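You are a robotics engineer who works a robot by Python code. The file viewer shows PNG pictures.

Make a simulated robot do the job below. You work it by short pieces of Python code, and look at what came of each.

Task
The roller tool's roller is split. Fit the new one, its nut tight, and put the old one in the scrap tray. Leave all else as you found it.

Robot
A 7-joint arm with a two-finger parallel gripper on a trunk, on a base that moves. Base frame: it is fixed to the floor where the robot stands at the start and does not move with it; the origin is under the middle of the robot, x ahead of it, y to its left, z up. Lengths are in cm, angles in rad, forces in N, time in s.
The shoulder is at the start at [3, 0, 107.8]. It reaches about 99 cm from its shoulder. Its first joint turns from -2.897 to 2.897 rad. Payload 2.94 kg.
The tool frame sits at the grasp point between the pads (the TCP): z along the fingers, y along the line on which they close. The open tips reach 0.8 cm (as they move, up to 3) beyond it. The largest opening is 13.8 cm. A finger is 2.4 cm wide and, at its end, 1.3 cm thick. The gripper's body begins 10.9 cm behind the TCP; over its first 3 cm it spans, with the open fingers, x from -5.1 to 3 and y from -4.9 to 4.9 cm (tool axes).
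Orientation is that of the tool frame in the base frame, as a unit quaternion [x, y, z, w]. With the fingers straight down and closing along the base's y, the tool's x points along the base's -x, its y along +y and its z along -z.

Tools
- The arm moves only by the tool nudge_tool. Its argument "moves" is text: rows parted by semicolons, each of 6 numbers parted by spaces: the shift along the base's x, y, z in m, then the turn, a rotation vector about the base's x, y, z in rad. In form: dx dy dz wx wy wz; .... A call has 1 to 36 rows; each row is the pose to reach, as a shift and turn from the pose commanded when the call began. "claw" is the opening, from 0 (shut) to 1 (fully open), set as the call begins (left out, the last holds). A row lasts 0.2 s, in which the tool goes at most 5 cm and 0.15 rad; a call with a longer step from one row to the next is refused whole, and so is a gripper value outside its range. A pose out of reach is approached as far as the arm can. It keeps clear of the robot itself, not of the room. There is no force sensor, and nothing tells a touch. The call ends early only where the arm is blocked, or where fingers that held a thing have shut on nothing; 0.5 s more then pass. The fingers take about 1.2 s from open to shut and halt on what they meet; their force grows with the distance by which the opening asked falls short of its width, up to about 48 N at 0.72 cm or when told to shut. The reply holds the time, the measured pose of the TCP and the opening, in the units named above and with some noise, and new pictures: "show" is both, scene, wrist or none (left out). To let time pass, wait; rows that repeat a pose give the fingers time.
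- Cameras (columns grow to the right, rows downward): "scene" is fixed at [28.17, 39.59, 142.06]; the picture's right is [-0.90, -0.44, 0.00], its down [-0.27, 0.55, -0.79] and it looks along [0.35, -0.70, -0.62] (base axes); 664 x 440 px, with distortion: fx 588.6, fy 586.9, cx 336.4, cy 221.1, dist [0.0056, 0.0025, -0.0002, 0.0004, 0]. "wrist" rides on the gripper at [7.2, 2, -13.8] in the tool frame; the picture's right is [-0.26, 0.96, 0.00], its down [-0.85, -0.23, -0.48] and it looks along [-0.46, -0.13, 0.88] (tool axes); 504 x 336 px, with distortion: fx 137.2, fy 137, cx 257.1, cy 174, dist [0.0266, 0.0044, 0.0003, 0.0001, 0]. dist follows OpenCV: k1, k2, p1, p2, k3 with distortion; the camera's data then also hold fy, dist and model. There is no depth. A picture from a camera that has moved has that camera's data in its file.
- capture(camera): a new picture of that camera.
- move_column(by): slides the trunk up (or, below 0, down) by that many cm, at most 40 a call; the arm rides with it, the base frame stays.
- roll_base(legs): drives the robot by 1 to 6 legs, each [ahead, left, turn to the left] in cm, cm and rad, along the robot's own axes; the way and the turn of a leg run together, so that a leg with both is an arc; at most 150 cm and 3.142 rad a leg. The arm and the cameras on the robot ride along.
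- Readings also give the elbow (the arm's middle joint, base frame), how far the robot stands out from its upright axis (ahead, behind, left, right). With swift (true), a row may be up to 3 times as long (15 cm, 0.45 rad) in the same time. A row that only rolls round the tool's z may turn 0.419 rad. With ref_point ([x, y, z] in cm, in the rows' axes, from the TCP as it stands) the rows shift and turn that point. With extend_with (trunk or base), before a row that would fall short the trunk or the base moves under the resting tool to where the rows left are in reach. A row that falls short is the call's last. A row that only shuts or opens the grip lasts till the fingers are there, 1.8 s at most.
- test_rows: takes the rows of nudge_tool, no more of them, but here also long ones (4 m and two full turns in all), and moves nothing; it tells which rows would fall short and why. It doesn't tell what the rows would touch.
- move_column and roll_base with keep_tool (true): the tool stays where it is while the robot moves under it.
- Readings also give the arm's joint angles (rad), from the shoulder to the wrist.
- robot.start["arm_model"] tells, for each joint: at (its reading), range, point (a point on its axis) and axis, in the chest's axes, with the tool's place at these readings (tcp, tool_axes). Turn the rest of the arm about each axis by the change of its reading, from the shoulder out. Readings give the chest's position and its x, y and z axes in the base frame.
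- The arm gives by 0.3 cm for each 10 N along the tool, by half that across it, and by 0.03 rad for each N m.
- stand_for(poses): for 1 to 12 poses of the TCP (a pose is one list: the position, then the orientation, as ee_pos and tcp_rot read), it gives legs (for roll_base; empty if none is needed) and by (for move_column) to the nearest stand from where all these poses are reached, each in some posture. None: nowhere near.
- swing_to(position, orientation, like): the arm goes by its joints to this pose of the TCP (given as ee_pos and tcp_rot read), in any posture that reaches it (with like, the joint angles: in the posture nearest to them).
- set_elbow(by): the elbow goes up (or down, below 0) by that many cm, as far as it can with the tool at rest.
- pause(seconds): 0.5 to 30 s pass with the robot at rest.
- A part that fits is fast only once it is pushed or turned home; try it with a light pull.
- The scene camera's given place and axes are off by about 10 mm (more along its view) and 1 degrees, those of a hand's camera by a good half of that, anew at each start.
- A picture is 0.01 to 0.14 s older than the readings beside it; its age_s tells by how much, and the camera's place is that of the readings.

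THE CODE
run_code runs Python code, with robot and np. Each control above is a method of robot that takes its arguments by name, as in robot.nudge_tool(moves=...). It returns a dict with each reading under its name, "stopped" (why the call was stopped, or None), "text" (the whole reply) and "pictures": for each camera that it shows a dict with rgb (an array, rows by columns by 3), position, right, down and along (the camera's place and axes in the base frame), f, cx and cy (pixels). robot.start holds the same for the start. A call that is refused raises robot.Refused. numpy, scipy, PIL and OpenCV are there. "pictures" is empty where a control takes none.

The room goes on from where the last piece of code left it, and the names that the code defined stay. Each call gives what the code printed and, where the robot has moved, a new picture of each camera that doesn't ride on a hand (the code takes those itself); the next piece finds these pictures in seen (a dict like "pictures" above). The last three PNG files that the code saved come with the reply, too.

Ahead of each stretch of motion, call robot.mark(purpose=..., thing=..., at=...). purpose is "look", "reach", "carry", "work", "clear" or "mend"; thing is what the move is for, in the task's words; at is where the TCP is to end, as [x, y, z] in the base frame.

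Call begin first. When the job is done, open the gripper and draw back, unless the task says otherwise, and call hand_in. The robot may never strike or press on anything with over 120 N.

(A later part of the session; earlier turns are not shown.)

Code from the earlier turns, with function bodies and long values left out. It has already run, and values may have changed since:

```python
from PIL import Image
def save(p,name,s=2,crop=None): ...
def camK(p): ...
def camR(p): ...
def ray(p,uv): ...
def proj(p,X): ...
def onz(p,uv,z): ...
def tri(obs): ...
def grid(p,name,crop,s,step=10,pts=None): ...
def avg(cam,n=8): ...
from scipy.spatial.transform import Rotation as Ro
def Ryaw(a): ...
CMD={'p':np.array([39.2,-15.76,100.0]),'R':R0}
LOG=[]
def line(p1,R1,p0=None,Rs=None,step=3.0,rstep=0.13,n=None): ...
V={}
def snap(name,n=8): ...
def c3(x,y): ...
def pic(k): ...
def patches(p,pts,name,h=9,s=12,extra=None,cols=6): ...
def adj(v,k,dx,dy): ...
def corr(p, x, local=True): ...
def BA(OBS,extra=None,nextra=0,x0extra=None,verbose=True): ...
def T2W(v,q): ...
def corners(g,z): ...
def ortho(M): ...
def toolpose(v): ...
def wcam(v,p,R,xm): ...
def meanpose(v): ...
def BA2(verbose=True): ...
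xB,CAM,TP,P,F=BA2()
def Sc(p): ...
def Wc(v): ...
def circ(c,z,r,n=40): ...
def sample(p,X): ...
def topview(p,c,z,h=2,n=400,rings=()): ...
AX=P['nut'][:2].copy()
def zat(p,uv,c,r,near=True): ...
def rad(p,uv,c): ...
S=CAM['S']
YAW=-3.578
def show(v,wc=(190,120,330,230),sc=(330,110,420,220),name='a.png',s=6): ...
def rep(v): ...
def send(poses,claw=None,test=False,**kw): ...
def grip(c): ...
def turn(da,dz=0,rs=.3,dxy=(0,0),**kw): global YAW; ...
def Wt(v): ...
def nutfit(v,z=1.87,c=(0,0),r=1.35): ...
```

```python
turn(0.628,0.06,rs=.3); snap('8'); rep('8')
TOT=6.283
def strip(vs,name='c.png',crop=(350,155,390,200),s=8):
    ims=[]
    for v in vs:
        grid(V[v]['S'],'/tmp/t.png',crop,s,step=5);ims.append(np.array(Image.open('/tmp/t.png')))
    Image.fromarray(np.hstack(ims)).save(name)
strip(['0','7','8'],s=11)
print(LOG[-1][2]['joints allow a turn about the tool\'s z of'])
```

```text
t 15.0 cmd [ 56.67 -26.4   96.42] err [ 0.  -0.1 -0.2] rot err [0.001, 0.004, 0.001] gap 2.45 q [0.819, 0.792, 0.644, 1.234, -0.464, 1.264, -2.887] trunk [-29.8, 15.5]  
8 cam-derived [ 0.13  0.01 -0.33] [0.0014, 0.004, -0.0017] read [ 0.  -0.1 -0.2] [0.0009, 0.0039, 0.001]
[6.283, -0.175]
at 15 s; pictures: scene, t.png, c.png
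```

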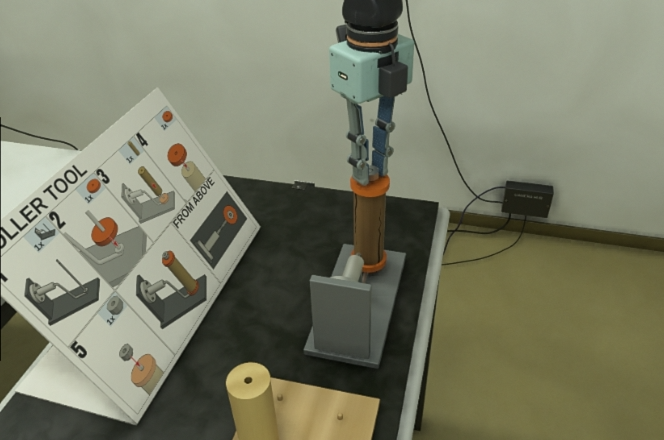

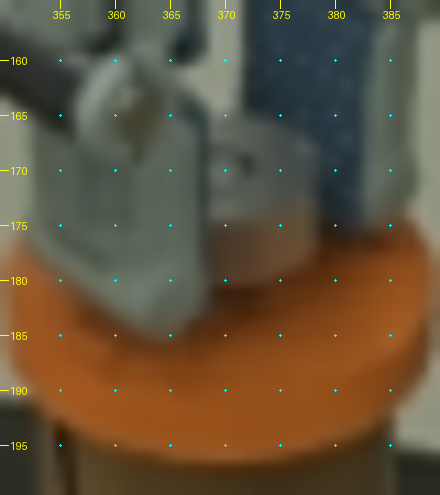

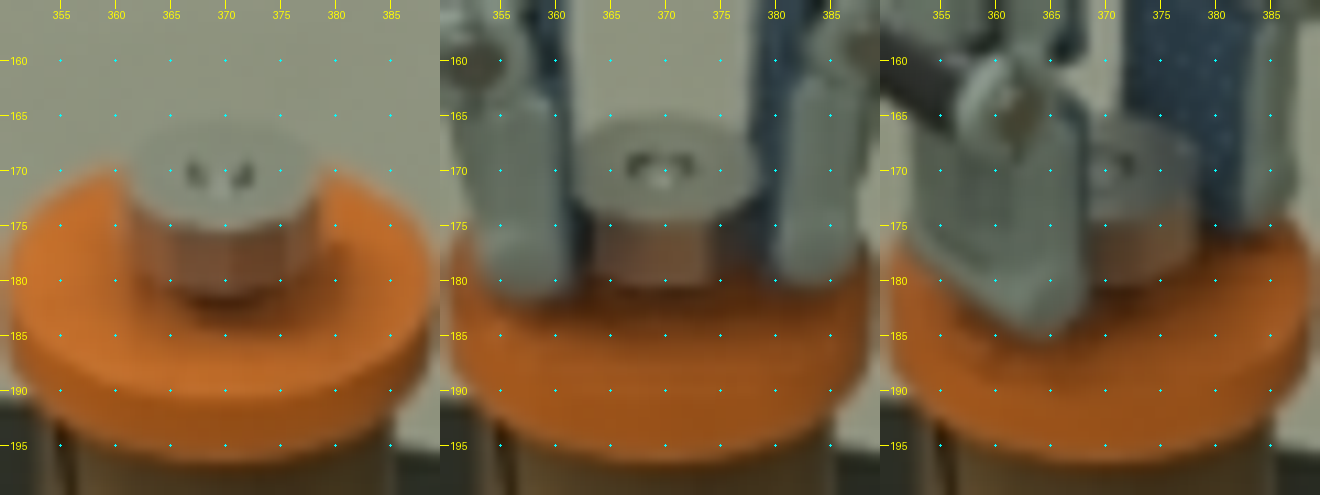

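```python
def strip(vs,name='c.png',crop=(350,155,390,200),s=8):
    import io
    ims=[]
    for v in vs:
        b=io.BytesIO();b.name='x.png';grid(V[v]['S'],b,crop,s,step=5);b.seek(0);ims.append(np.array(Image.open(b)))
    Image.fromarray(np.hstack(ims)).save(name)
def windback(da,z,claw=0.28,xy=None):
    global YAW
    n=int(np.ceil(abs(da)/.40));p=CMD['p'].copy();y=YAW;YAW+=da;q=np.array([*(p[:2] if xy is None else xy),z])
    return send([(p,CMD['R'])]+[(p+(q-p)*i/n,Ryaw(y+da*i/n)) for i in range(1,n+1)],claw=claw)
robot.mark(purpose='reach',thing='nut',at=[56.65,-26.38,96.25])
windback(-5.83,96.25,xy=(56.65,-26.38)); snap('9')
send([(CMD['p'],CMD['R'])]*2,claw=0)
robot.mark(purpose='work',thing='nut',at=[56.65,-26.38,96.6])
turn(5.2,0.38); snap('10')
rep('9');rep('10');show('10')
Image.fromarray(np.hstack([topview(Wt(v),(0,0),1.87,h=2.2,n=480,rings=(1.3,)) for v in ['8','9','10']])).save('b.png')
strip(['0','7','9','10'])
```

```text
t 18.9 cmd [ 56.65 -26.38  96.25] err [ 0.04 -0.09 -0.11] rot err [0.004, 0.002, -0.005] gap 3.88 q [0.134, 0.775, -0.571, 1.23, 0.408, 1.253, 2.428] trunk [-29.8, 15.5]  
t 19.9 cmd [ 56.65 -26.38  96.25] err [ 0.01 -0.07 -0.08] rot err [0.002, 0.002, -0.005] gap 2.68 q [0.134, 0.773, -0.571, 1.232, 0.408, 1.253, 2.428] trunk [-29.8, 15.5]  
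t 23.9 cmd [ 56.65 -26.38  96.63] err [-0.04 -0.13 -0.19] rot err [0.001, 0.002, 0.001] gap 2.68 q [0.742, 0.75, 0.492, 1.237, -0.347, 1.236, -2.325] trunk [-29.8, 15.5]  
9 cam-derived [ 0.05 -0.15 -0.12] [0.0019, 0.0054, -0.0049] read [ 0.04 -0.09 -0.11] [0.004, 0.002, -0.0046]
10 cam-derived [ 0.2  -0.04 -0.31] [0.0028, -0.0006, 0.0005] read [-0.04 -0.13 -0.19] [0.001, 0.0017, 0.0005]
at 24 s; pictures: scene, a.png, b.png, c.png
```

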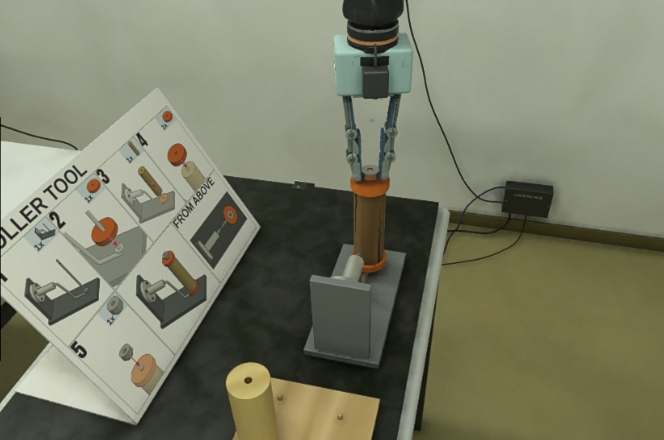

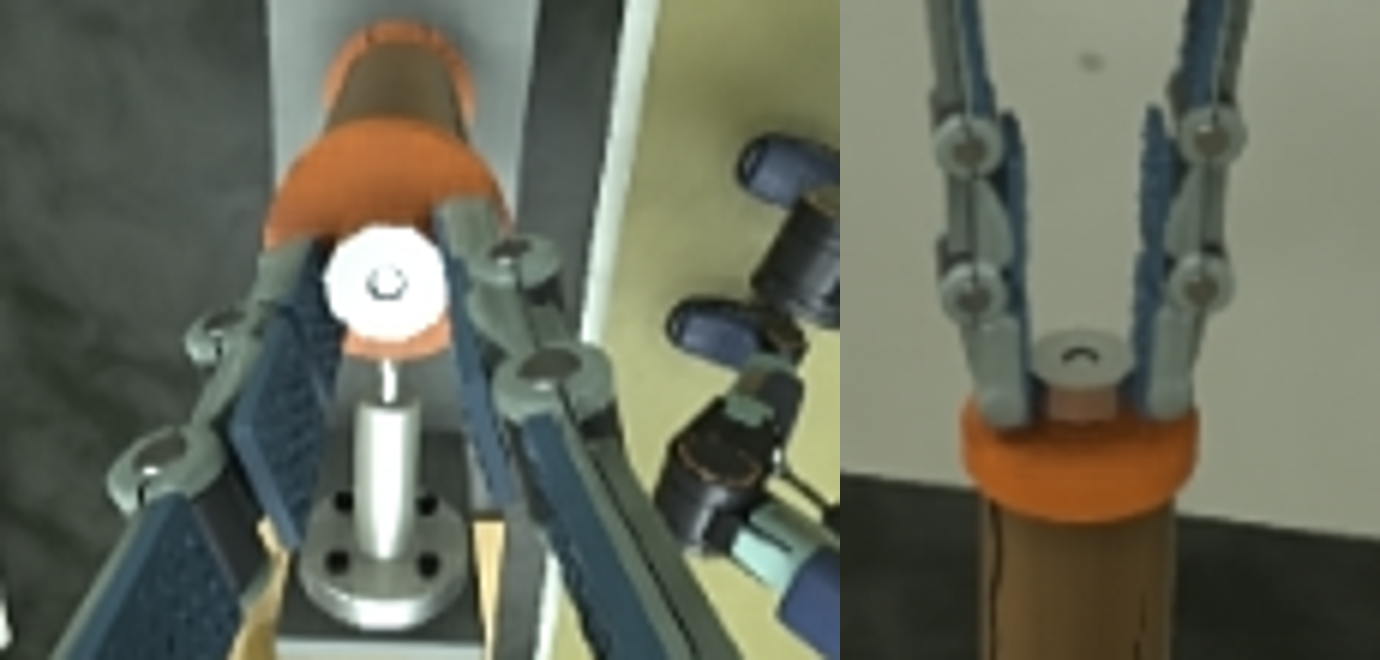

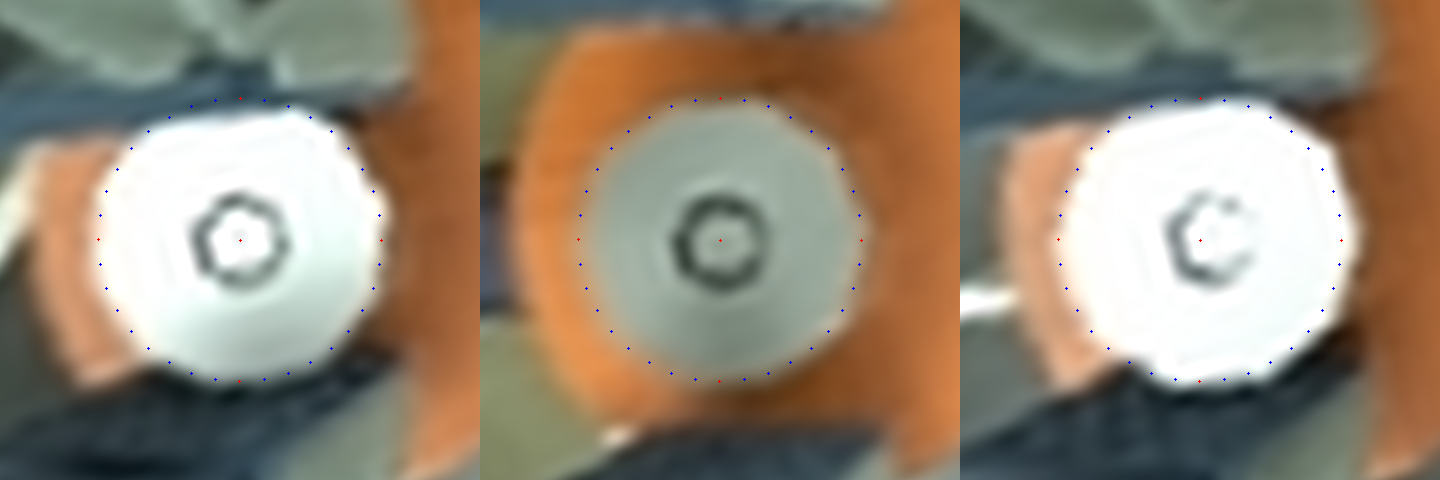

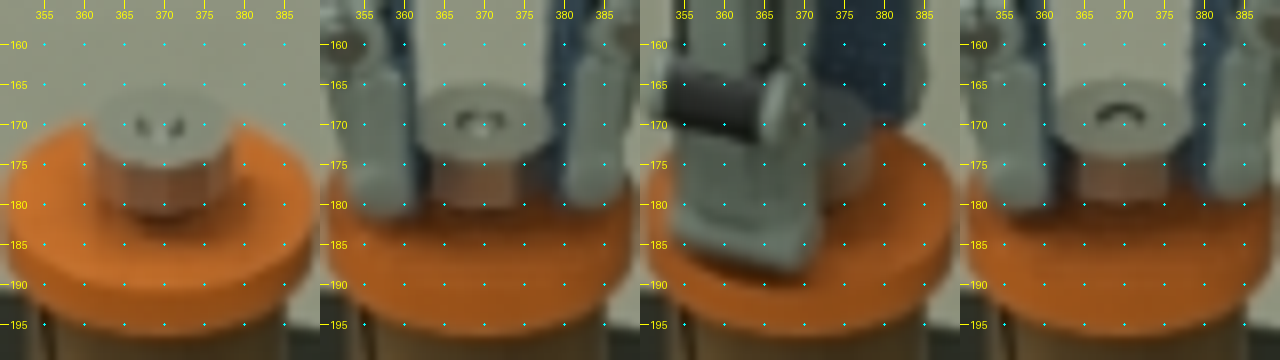

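```python
turn(0.628,0.2); snap('11'); rep('11'); TOT=6.283-.17+5.83
strip(['0','8','10','11'])
```

```text
t 24.8 cmd [ 56.65 -26.38  96.83] err [-0.06 -0.16 -0.38] rot err [0.003, 0.003, -0.001] gap 2.68 q [0.822, 0.787, 0.646, 1.232, -0.463, 1.269, -2.887] trunk [-29.8, 15.5]  
11 cam-derived [ 0.02 -0.14 -0.47] [0.0027, 0.0044, -0.0008] read [-0.06 -0.16 -0.38] [0.0028, 0.0035, -0.0009]
at 25 s; pictures: scene, c.png
```

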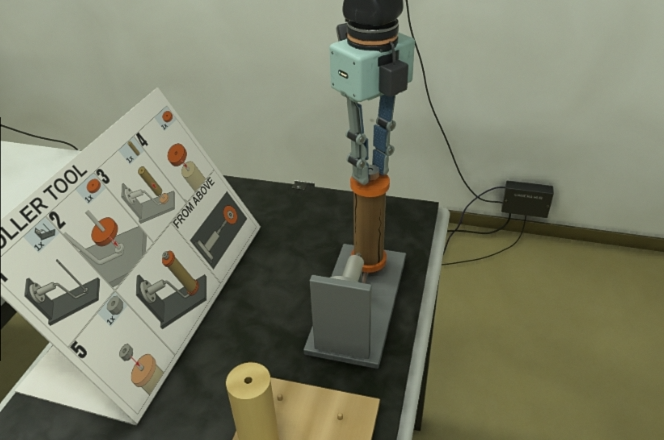

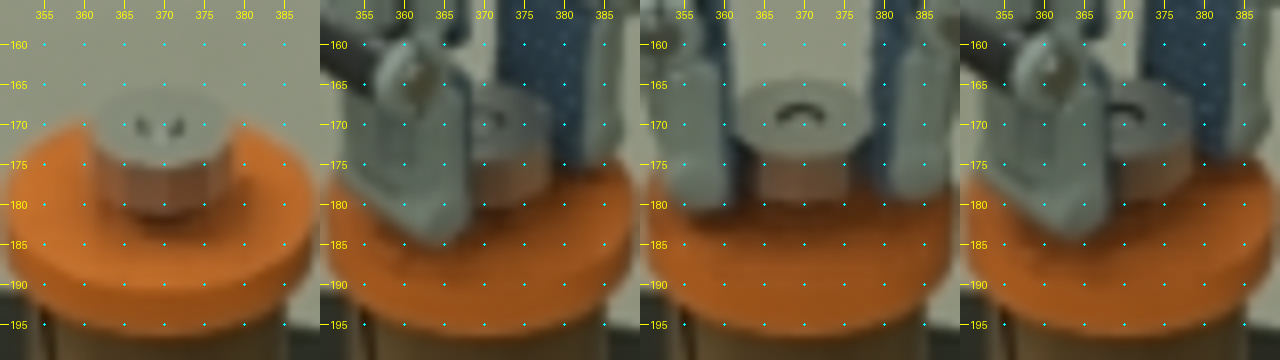

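```python
robot.mark(purpose='reach',thing='nut',at=[56.65,-26.36,96.4])
windback(-5.655,96.4,xy=(56.65,-26.36)); snap('12')
send([(CMD['p'],CMD['R'])]*2,claw=0)
robot.mark(purpose='work',thing='nut',at=[56.65,-26.36,96.9])
turn(1.885,0.4); snap('13')
rep('12');rep('13');show('13')
strip(['0','10','12','13'])
```

```text
t 28.8 cmd [ 56.65 -26.36  96.4 ] err [ 0.08 -0.05 -0.02] rot err [0.0, 0.0, -0.001] gap 3.86 q [0.14, 0.766, -0.557, 1.237, 0.398, 1.244, 2.26] trunk [-29.8, 15.5]  
t 29.7 cmd [ 56.65 -26.36  96.4 ] err [ 0.08  0.03 -0.04] rot err [0.0, 0.0, -0.003] gap 2.68 q [0.14, 0.766, -0.557, 1.236, 0.398, 1.244, 2.262] trunk [-29.8, 15.5]  
t 31.6 cmd [ 56.65 -26.36  96.8 ] err [ 0.07  0.03 -0.4 ] rot err [-0.001, -0.002, -0.004] gap 2.68 q [0.356, 0.707, -0.169, 1.241, 0.117, 1.201, 0.541] trunk [-29.8, 15.5]  
12 cam-derived [ 0.14  0.06 -0.17] [0.0026, -0.0019, -0.0034] read [ 0.08 -0.05 -0.02] [0.0, 0.0, -0.0014]
13 cam-derived [-0.   -0.1  -0.61] [-0.0027, 0.0001, -0.0024] read [ 0.07  0.03 -0.4 ] [-0.001, -0.0017, -0.0035]
at 32 s; pictures: scene, a.png, c.png
```

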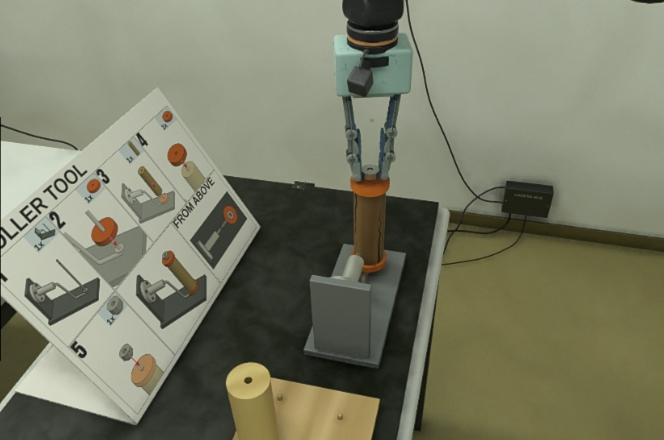

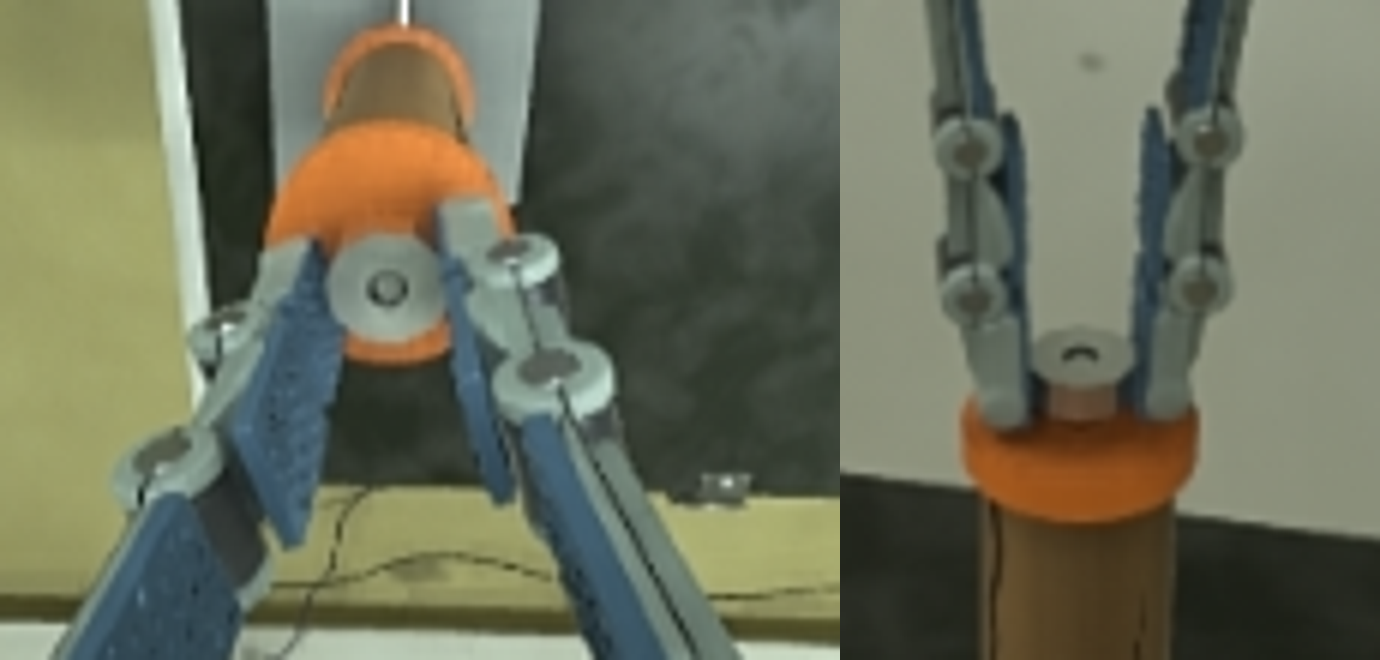

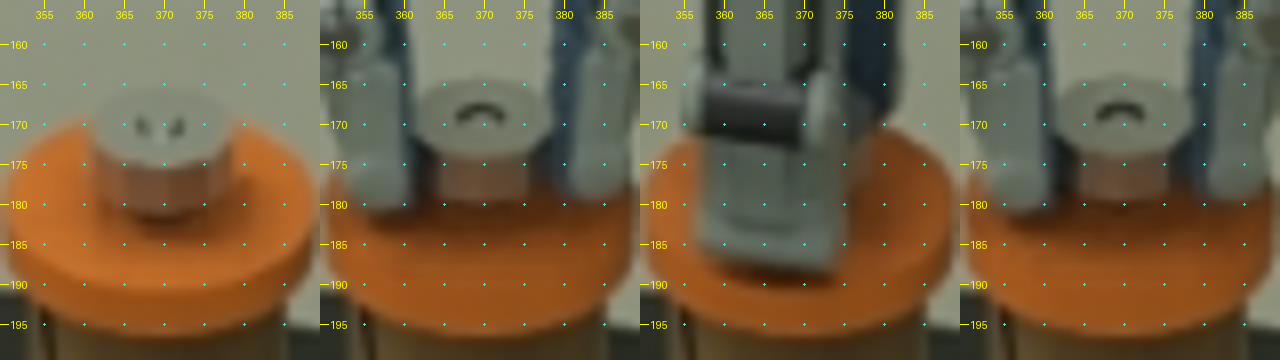

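```python
r=turn(1.885,0.04); snap('14'); rep('14'); TOT+=3.77
if r['ee_pos'][2]-CMD['p'][2]<-0.22:
    r=turn(1.885,0.04); snap('15'); rep('15'); TOT+=1.885
v=list(V)[-1];show(v);print(TOT/6.283,YAW)
strip(['0','13','14',v])
```

```text
t 33.4 cmd [ 56.65 -26.36  96.84] err [ 0.02 -0.02 -0.39] rot err [-0.005, 0.002, 0.0] gap 2.68 q [0.602, 0.716, 0.248, 1.234, -0.176, 1.213, -1.169] trunk [-29.8, 15.5]  
14 cam-derived [ 0.1  -0.22 -0.51] [-0.0027, 0.0029, -0.0006] read [ 0.02 -0.02 -0.39] [-0.0053, 0.0021, 0.0002]
t 35.2 cmd [ 56.65 -26.36  96.88] err [ 0.02 -0.03 -0.39] rot err [0.0, 0.002, 0.003] gap 2.68 q [0.812, 0.78, 0.625, 1.237, -0.449, 1.258, -2.899] trunk [-29.8, 15.5]  
15 cam-derived [ 0.18 -0.15 -0.48] [-0.0015, 0.0004, 0.0037] read [ 0.02 -0.03 -0.39] [0.0004, 0.002, 0.003]
2.80089129396785 2.7030000000000003
at 35 s; pictures: scene, a.png, c.png
```

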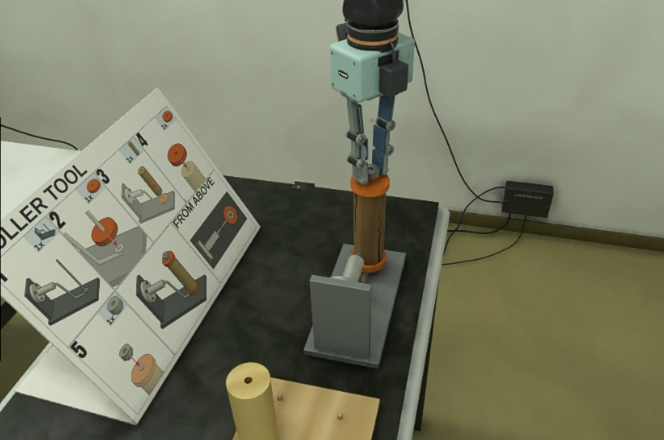

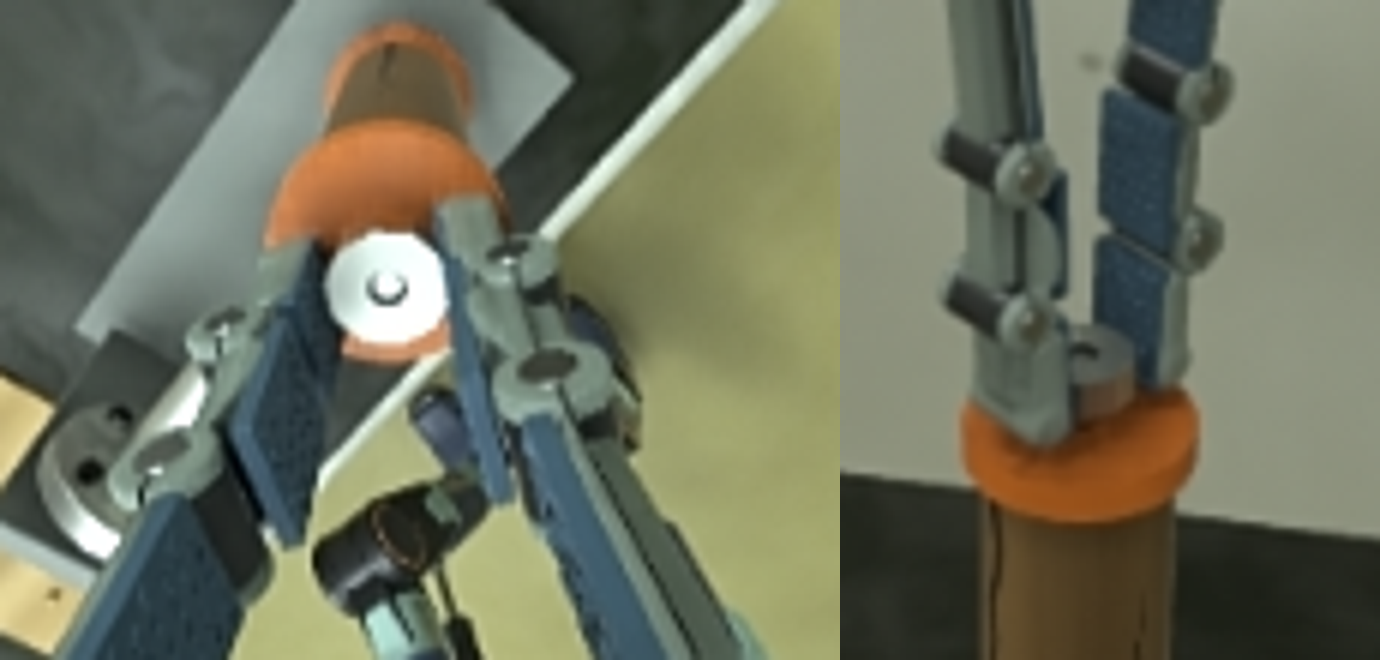

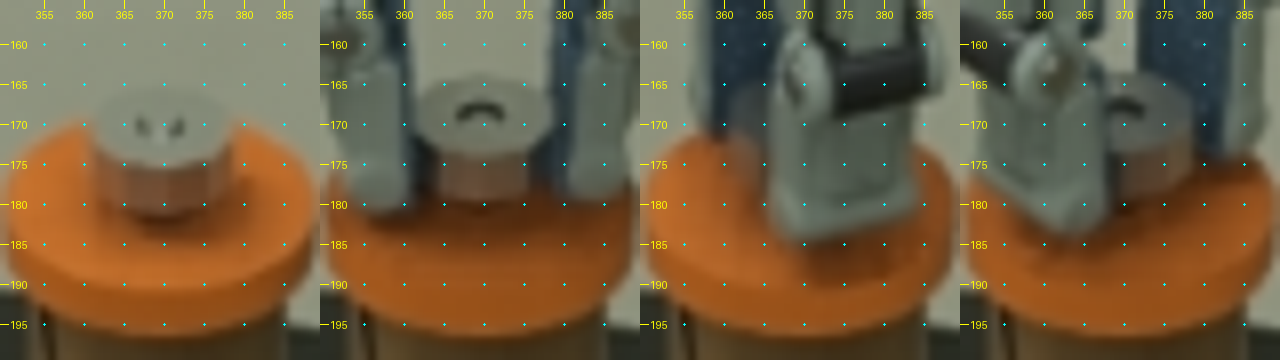

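```python
def unscrew(z,tag):
    global TOT
    robot.mark(purpose='reach',thing='nut',at=[56.65,-26.36,z])
    windback(-5.655,z); snap(tag+'o')
    send([(CMD['p'],CMD['R'])]*2,claw=0)
    robot.mark(purpose='work',thing='nut',at=[56.65,-26.36,z+.5])
    for i,(a,dz) in enumerate([(1.885,.42),(3.77,.08)]):
        r=turn(a,dz);snap(tag+str(i));rep(tag+str(i));TOT+=a
        if r['ee_pos'][2]-CMD['p'][2]>-0.2: return True
    return False
free=unscrew(96.5,'u4')
v=list(V)[-1];show(v);print(free,TOT/6.283,YAW)
strip(['0','13','u40',v])
```

```text
t 39.0 cmd [ 56.65 -26.36  96.5 ] err [ 0.11 -0.07 -0.02] rot err [0.004, 0.002, -0.003] gap 3.85 q [0.147, 0.763, -0.545, 1.232, 0.389, 1.25, 2.265] trunk [-29.8, 15.5]  
t 40.0 cmd [ 56.65 -26.36  96.5 ] err [ 0.08 -0.07 -0.08] rot err [0.002, 0.0, -0.003] gap 2.51 q [0.148, 0.763, -0.545, 1.232, 0.387, 1.248, 2.265] trunk [-29.8, 15.5]  
t 41.8 cmd [ 56.65 -26.36  96.92] err [ 0.07 -0.06 -0.46] rot err [-0.005, -0.001, -0.004] gap 2.51 q [0.361, 0.703, -0.161, 1.241, 0.108, 1.203, 0.548] trunk [-29.8, 15.5]  
u40 cam-derived [ 0.   -0.12 -0.53] [-0.0045, -0.0012, -0.0039] read [ 0.07 -0.06 -0.46] [-0.0055, -0.0014, -0.0035]
t 44.7 cmd [ 56.65 -26.36  97.  ] err [ 0.07  0.02 -0.53] rot err [-0.0, -0.0, 0.003] gap 2.51 q [0.817, 0.78, 0.634, 1.237, -0.452, 1.262, -2.894] trunk [-29.8, 15.5]  
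u41 cam-derived [ 0.17 -0.18 -0.49] [0.0032, -0.0007, 0.0006] read [ 0.07  0.02 -0.53] [-0.0, -0.0, 0.003]
False 3.700939041858985 2.7030000000000003
at 45 s; pictures: scene, a.png, c.png
```

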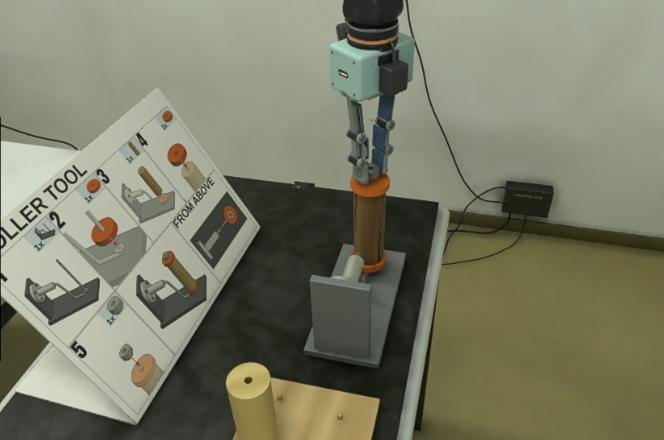

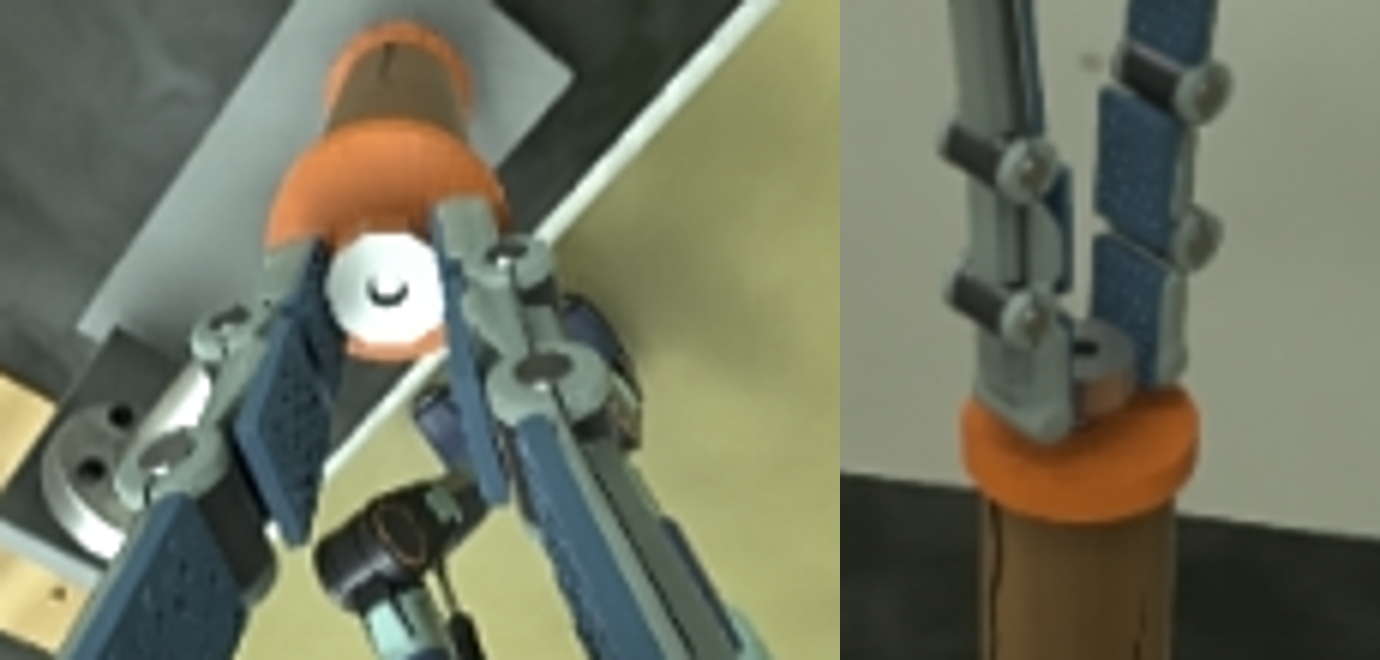

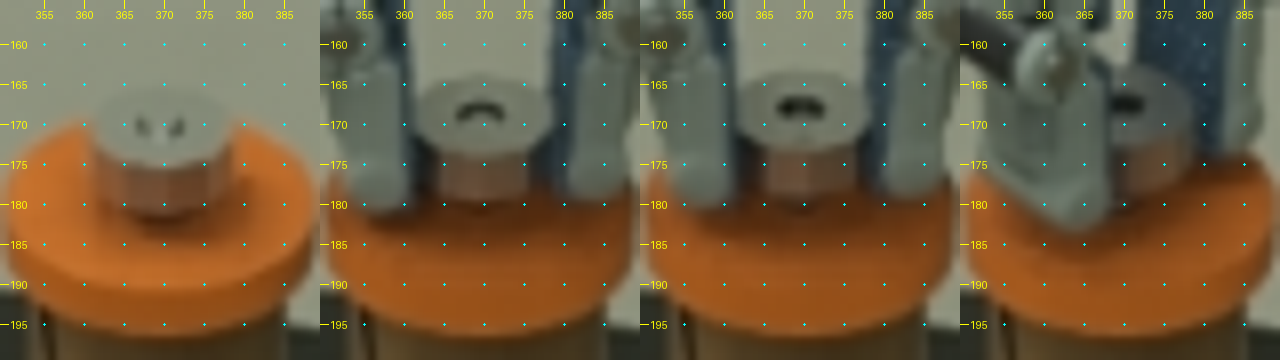

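```python
Image.fromarray(np.vstack([np.hstack([topview(Wt(v),(0,0),1.8,h=2.,n=360,rings=(1.3,)) for v in vs]) for vs in (['11','12','13','14'],['15','u4o','u40','u41'])])).save('b.png')
def nutz(v):
    im=V[v]['S']['rgb'].astype(float);col=im[:,369:373].mean(1);c=(col[:,0]-col[:,1])/(col[:,0]+col[:,1]);c=c[168:179]
    k=np.argmax(c>0.08);return round(168+k-1+(0.08-c[k-1])/(c[k]-c[k-1]),2)
for v in ['0','7','8','10','11','13','15','u40','u41']: print(v,nutz(v),round(zat(S,(370.5,nutz(v)),AX,1.33),2))
```

```text
0 175.53 94.24
7 175.21 94.3
8 175.55 94.24
10 174.75 94.38
11 175.35 94.27
13 174.71 94.38
15 175.16 94.31
u40 173.75 94.55
u41 174.0 94.51
at 45 s; pictures: b.png
```

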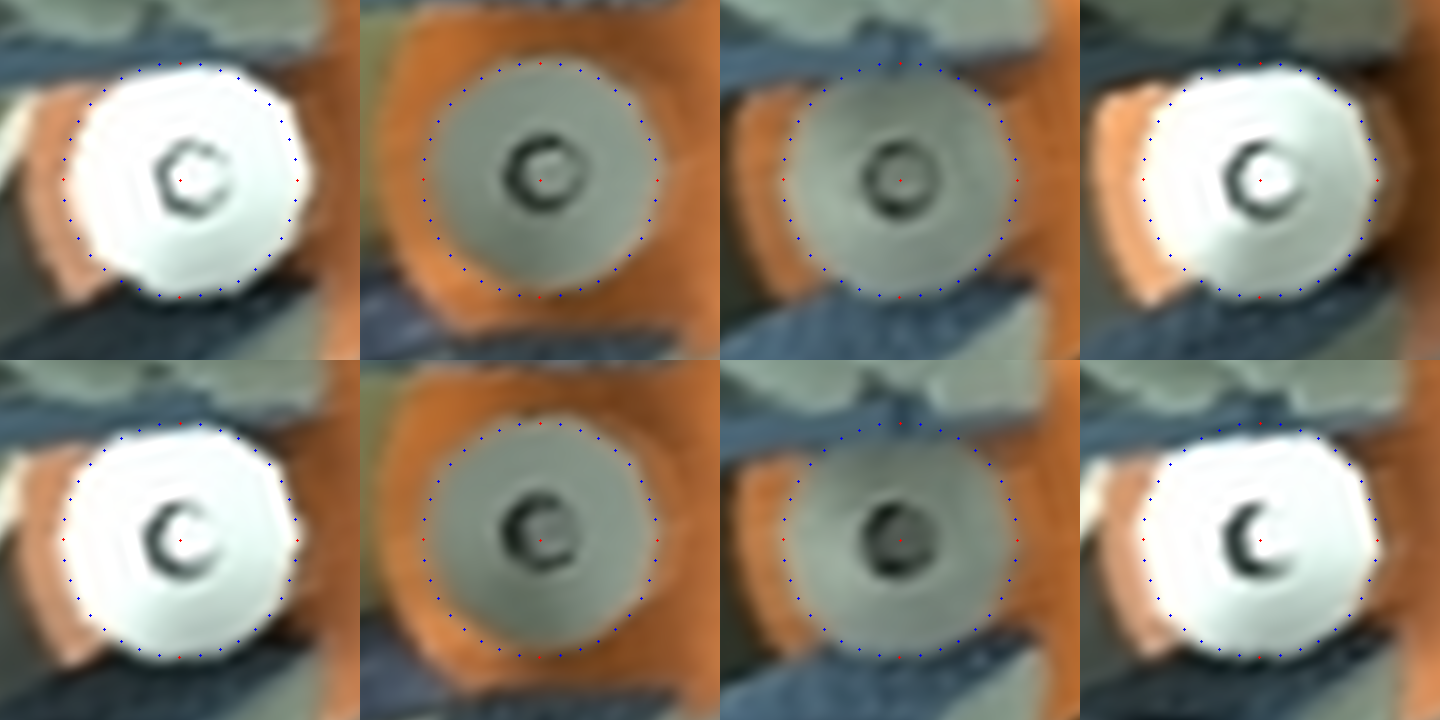

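```python
free=unscrew(96.6,'u5')
v=list(V)[-1];show(v);print(free,TOT/6.283,YAW)
strip(['0','u40','u50',v])
```

```text
t 49.0 cmd [ 56.65 -26.36  96.6 ] err [-0.21 -0.05  0.  ] rot err [0.004, 0.0, -0.001] gap 3.88 q [0.155, 0.756, -0.529, 1.237, 0.375, 1.244, 2.271] trunk [-29.8, 15.5]  
t 50.0 cmd [ 56.65 -26.36  96.6 ] err [-0.07 -0.1  -0.17] rot err [0.002, 0.0, -0.001] gap 2.53 q [0.154, 0.757, -0.529, 1.237, 0.375, 1.241, 2.274] trunk [-29.8, 15.5]  
t 51.8 cmd [ 56.65 -26.36  97.02] err [ 0.18 -0.08 -0.55] rot err [-0.006, 0.001, -0.004] gap 2.53 q [0.368, 0.705, -0.147, 1.237, 0.096, 1.204, 0.555] trunk [-29.8, 15.5]  
u50 cam-derived [ 0.04 -0.19 -0.55] [-0.0056, 0.0019, -0.0043] read [ 0.18 -0.08 -0.55] [-0.0062, 0.0013, -0.0035]
t 54.9 cmd [ 56.65 -26.36  97.1 ] err [ 0.03  0.04 -0.05] rot err [-0.004, 0.001, -0.003] gap 2.53 q [0.803, 0.771, 0.614, 1.229, -0.438, 1.271, -2.897] trunk [-29.8, 15.5]  
u51 cam-derived [ 0.01 -0.02 -0.19] [-0.0029, 0.0014, -0.0025] read [ 0.03  0.04 -0.05] [-0.0039, 0.0009, -0.0029]
True 4.60098678975012 2.7030000000000003
at 55 s; pictures: scene, a.png, c.png
```

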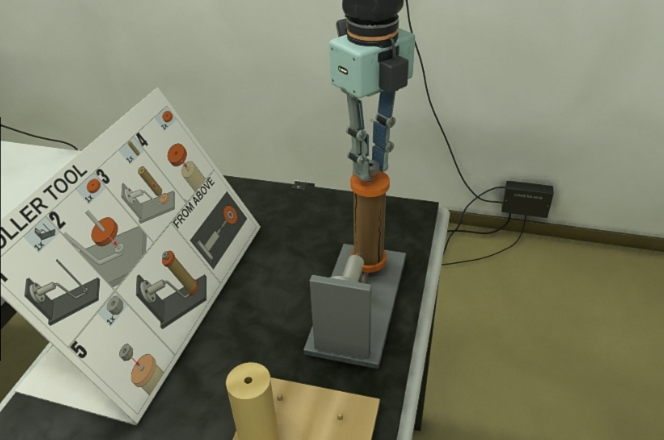

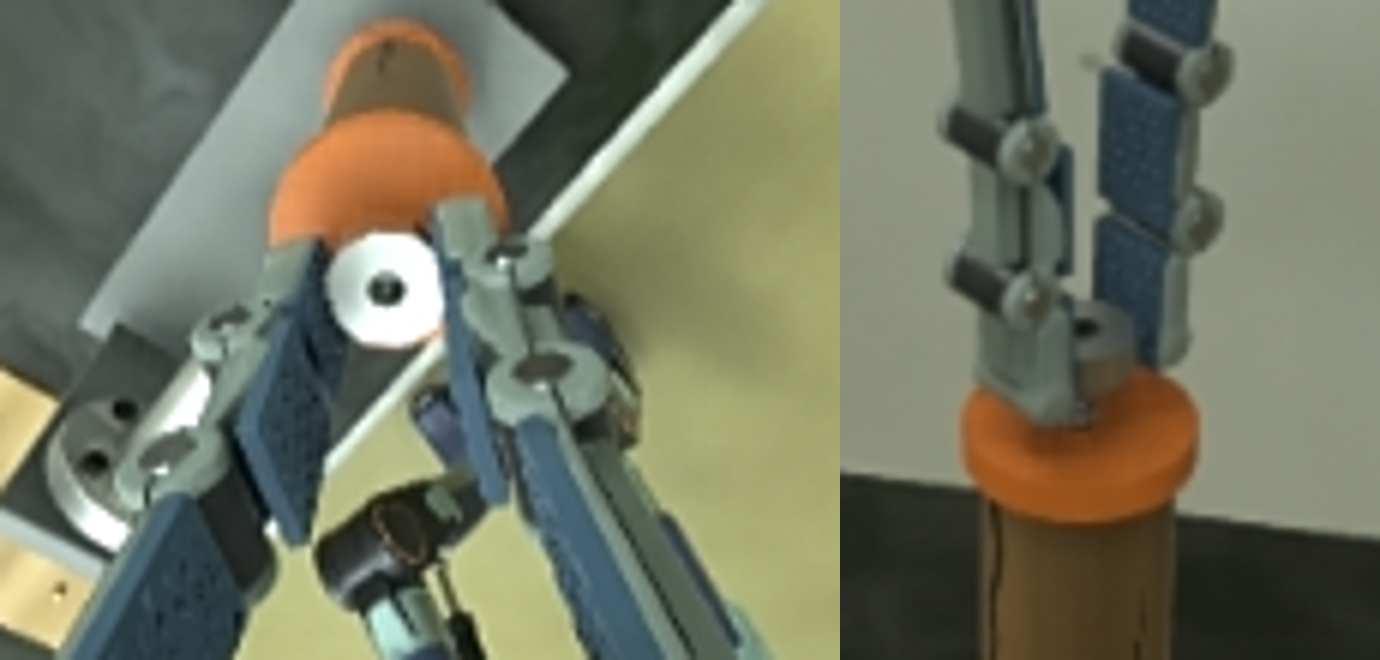

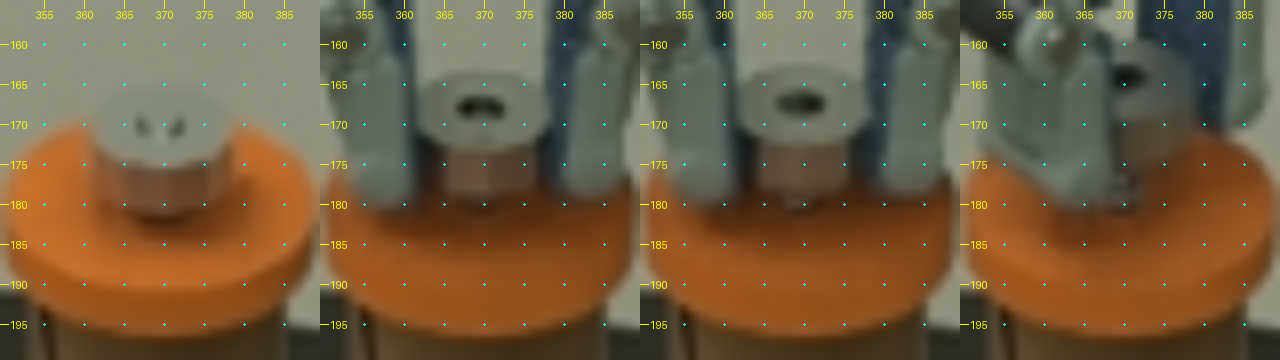

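```python
print('mat z',zat(S,(377.9,368.2),P['base_nl'][:2],0),zat(S,(303.5,354),P['base_fl'][:2],0))
def path(wps,yaw1=None,R1=None,rad=4.,step=3.6,slow0=1.0,slow1=1.0,acc=.9,rot=(0.1,0.9)):
    """polyline with rounded corners, eased speed; orientation changes between the fractions rot of the way"""
    pts=[CMD['p'].copy()]+[np.array(w,float) for w in wps];Q=[pts[0]]
    rads=rad if np.iterable(rad) else [rad]*len(pts)
    for i in range(1,len(pts)-1):
        a,b,c=pts[i-1:i+2];la=np.linalg.norm(a-b);lc=np.linalg.norm(c-b);r=rads[i-1]
        A=b+(a-b)/la*min(r,la*(1 if i==1 else .5));C=b+(c-b)/lc*min(r,lc*(1 if i==len(pts)-2 else .5))
        Q+=[(1-t)**2*A+2*t*(1-t)*b+t*t*C for t in np.linspace(0,1,15)]
    Q=np.array(Q+[pts[-1]]);s=np.r_[0,np.cumsum(np.linalg.norm(np.diff(Q,axis=0),axis=1))];L=s[-1]
    Rs=CMD['R'];w=np.array([0,0,yaw1-YAW]) if yaw1 is not None else ((R1*Rs.inv()).as_rotvec() if R1 is not None else np.zeros(3))
    u=np.linspace(0,L,2000);f=np.clip((u/L-rot[0])/(rot[1]-rot[0]),0,1)
    v=np.minimum.reduce([np.full_like(u,step),np.sqrt(slow0**2+2*acc*u),np.sqrt(slow1**2+2*acc*(L-u)),0.14/(np.gradient(f,u)*np.linalg.norm(w)+1e-9)])
    t=np.r_[0,np.cumsum(np.diff(u)/v[1:])];n=int(np.ceil(t[-1]));uu=np.interp(np.arange(1,n+1)*t[-1]/n,t,u)
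    return [(np.array([np.interp(x,s,Q[:,k]) for k in range(3)]),Ro.from_rotvec(w*np.interp(x,u,f))*Rs) for x in uu]
def go(wps,yaw1=None,claw=None,pre=0,test=False,**kw):
    global YAW
    pa=[(CMD['p'].copy(),CMD['R'])]*pre+path(wps,yaw1,**kw)
    if test: return len(pa),send(pa,test=True)
    if yaw1 is not None: YAW=yaw1
    return send(pa,claw=claw)
NUTP=np.array([66.5,-14.5])
print(go([[56.65,-26.36,101],[*NUTP,101],[*NUTP,77.6]],2.07,rad=[2,9],slow0=.5,test=True))
```

```text
mat z 73.92841256422044 73.83511888299265
(14, 'every row is in reach')
at 55 s; pictures: scene
```

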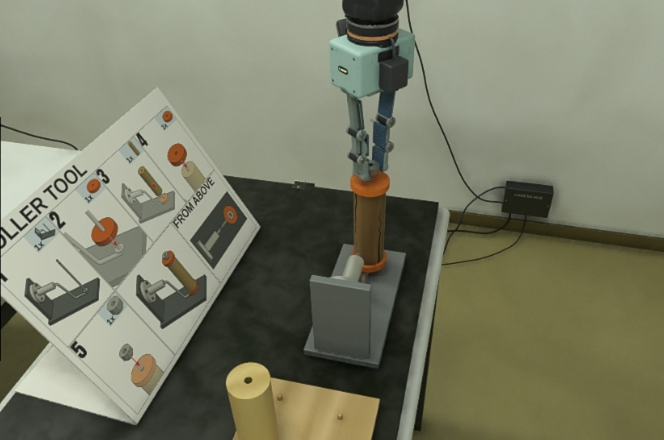

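```python
robot.mark(purpose='carry',thing='nut',at=[*NUTP,76.98])
go([[56.65,-26.36,101.5],[*NUTP,101.5],[*NUTP,76.98]],2.07,rad=[2,9],slow0=.5,slow1=.3); snap('20');rep('20')
print(proj(S,[*NUTP,74]))
show('20',sc=(230,210,330,320))
```

```text
t 58.3 cmd [ 66.5  -14.5   76.98] err [-0.06 -0.08 -0.11] rot err [-0.001, 0.003, -0.001] gap 2.53 q [0.431, 1.168, 0.438, 1.021, -0.471, 1.044, -2.066] trunk [-29.8, 15.5]  
20 cam-derived [ 0.12 -0.12 -0.25] [-0.0013, 0.0039, -0.0046] read [-0.06 -0.08 -0.11] [-0.0007, 0.0027, -0.0007]
[[280.99 300.26]]
at 58 s; pictures: scene, a.png
```

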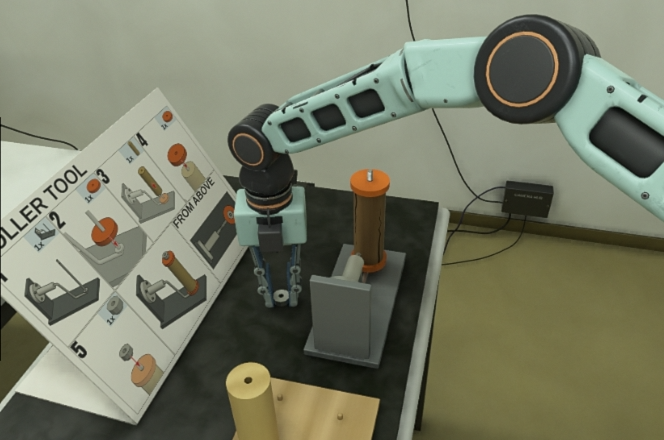

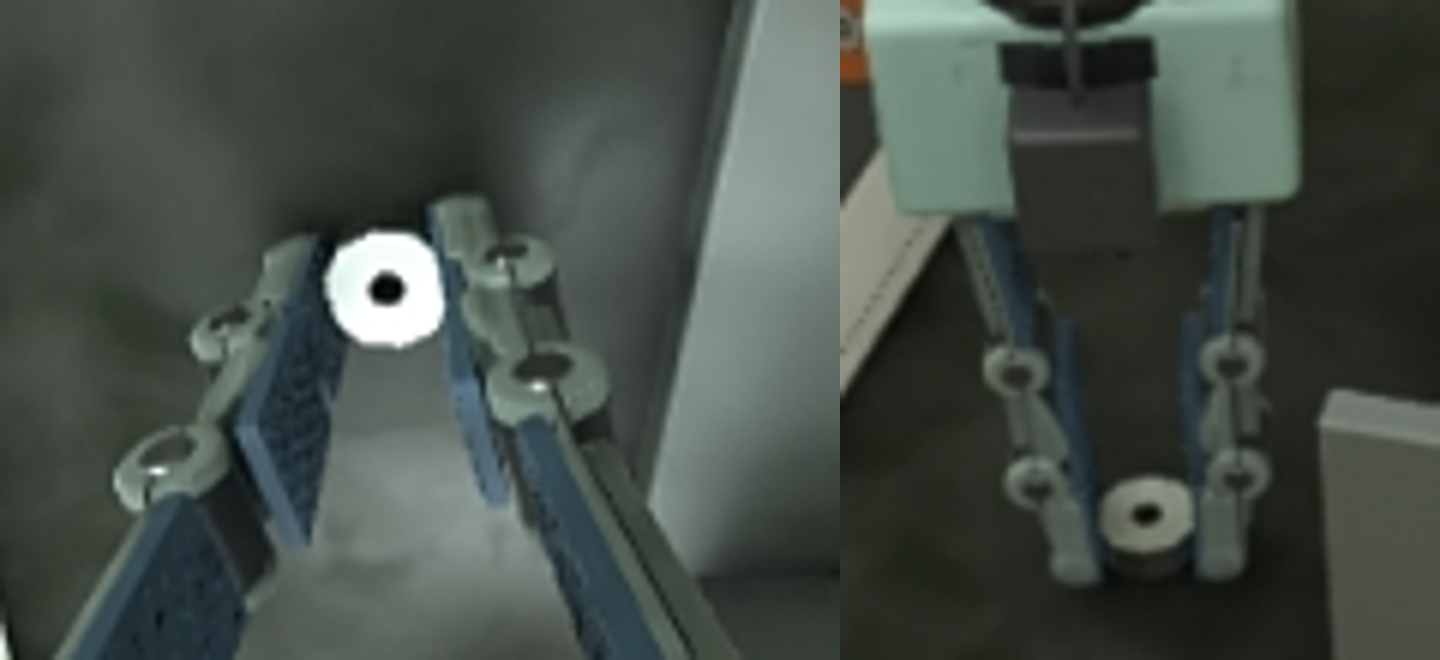

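```python
robot.mark(purpose='clear',thing='nut',at=[*NUTP,76.98])
grip(0.29); snap('21')
robot.mark(purpose='reach',thing='upper end cap',at=[56.66,-26.37,94.8])
go([[*NUTP,102.5],[56.66,-26.37,102.5],[56.66,-26.37,94.8]],0.5,claw=.56,rad=[6,4],slow0=.8,slow1=.5,rot=(.1,.85)); snap('22');rep('22')
show('21',sc=(230,210,330,320));show('22',name='b.png')
strip(['20','21','22'],crop=(262,280,302,320),s=11)
```

```text
t 59.1 cmd [ 66.5  -14.5   76.98] err [-0.06 -0.09 -0.11] rot err [-0.001, 0.003, -0.001] gap 3.98 q [0.431, 1.168, 0.438, 1.021, -0.471, 1.044, -2.068] trunk [-29.8, 15.5]  
t 62.9 cmd [ 56.66 -26.37  94.8 ] err [-0.1   0.05 -0.04] rot err [0.003, -0.003, 0.001] gap 7.75 q [0.567, 0.724, 0.183, 1.265, -0.127, 1.164, -0.88] trunk [-29.8, 15.5]  
22 cam-derived [ 0.01 -0.09 -0.25] [0.0033, -0.0037, 0.0005] read [-0.1   0.05 -0.04] [0.0029, -0.0034, 0.0011]
at 63 s; pictures: scene, a.png, b.png, c.png
```

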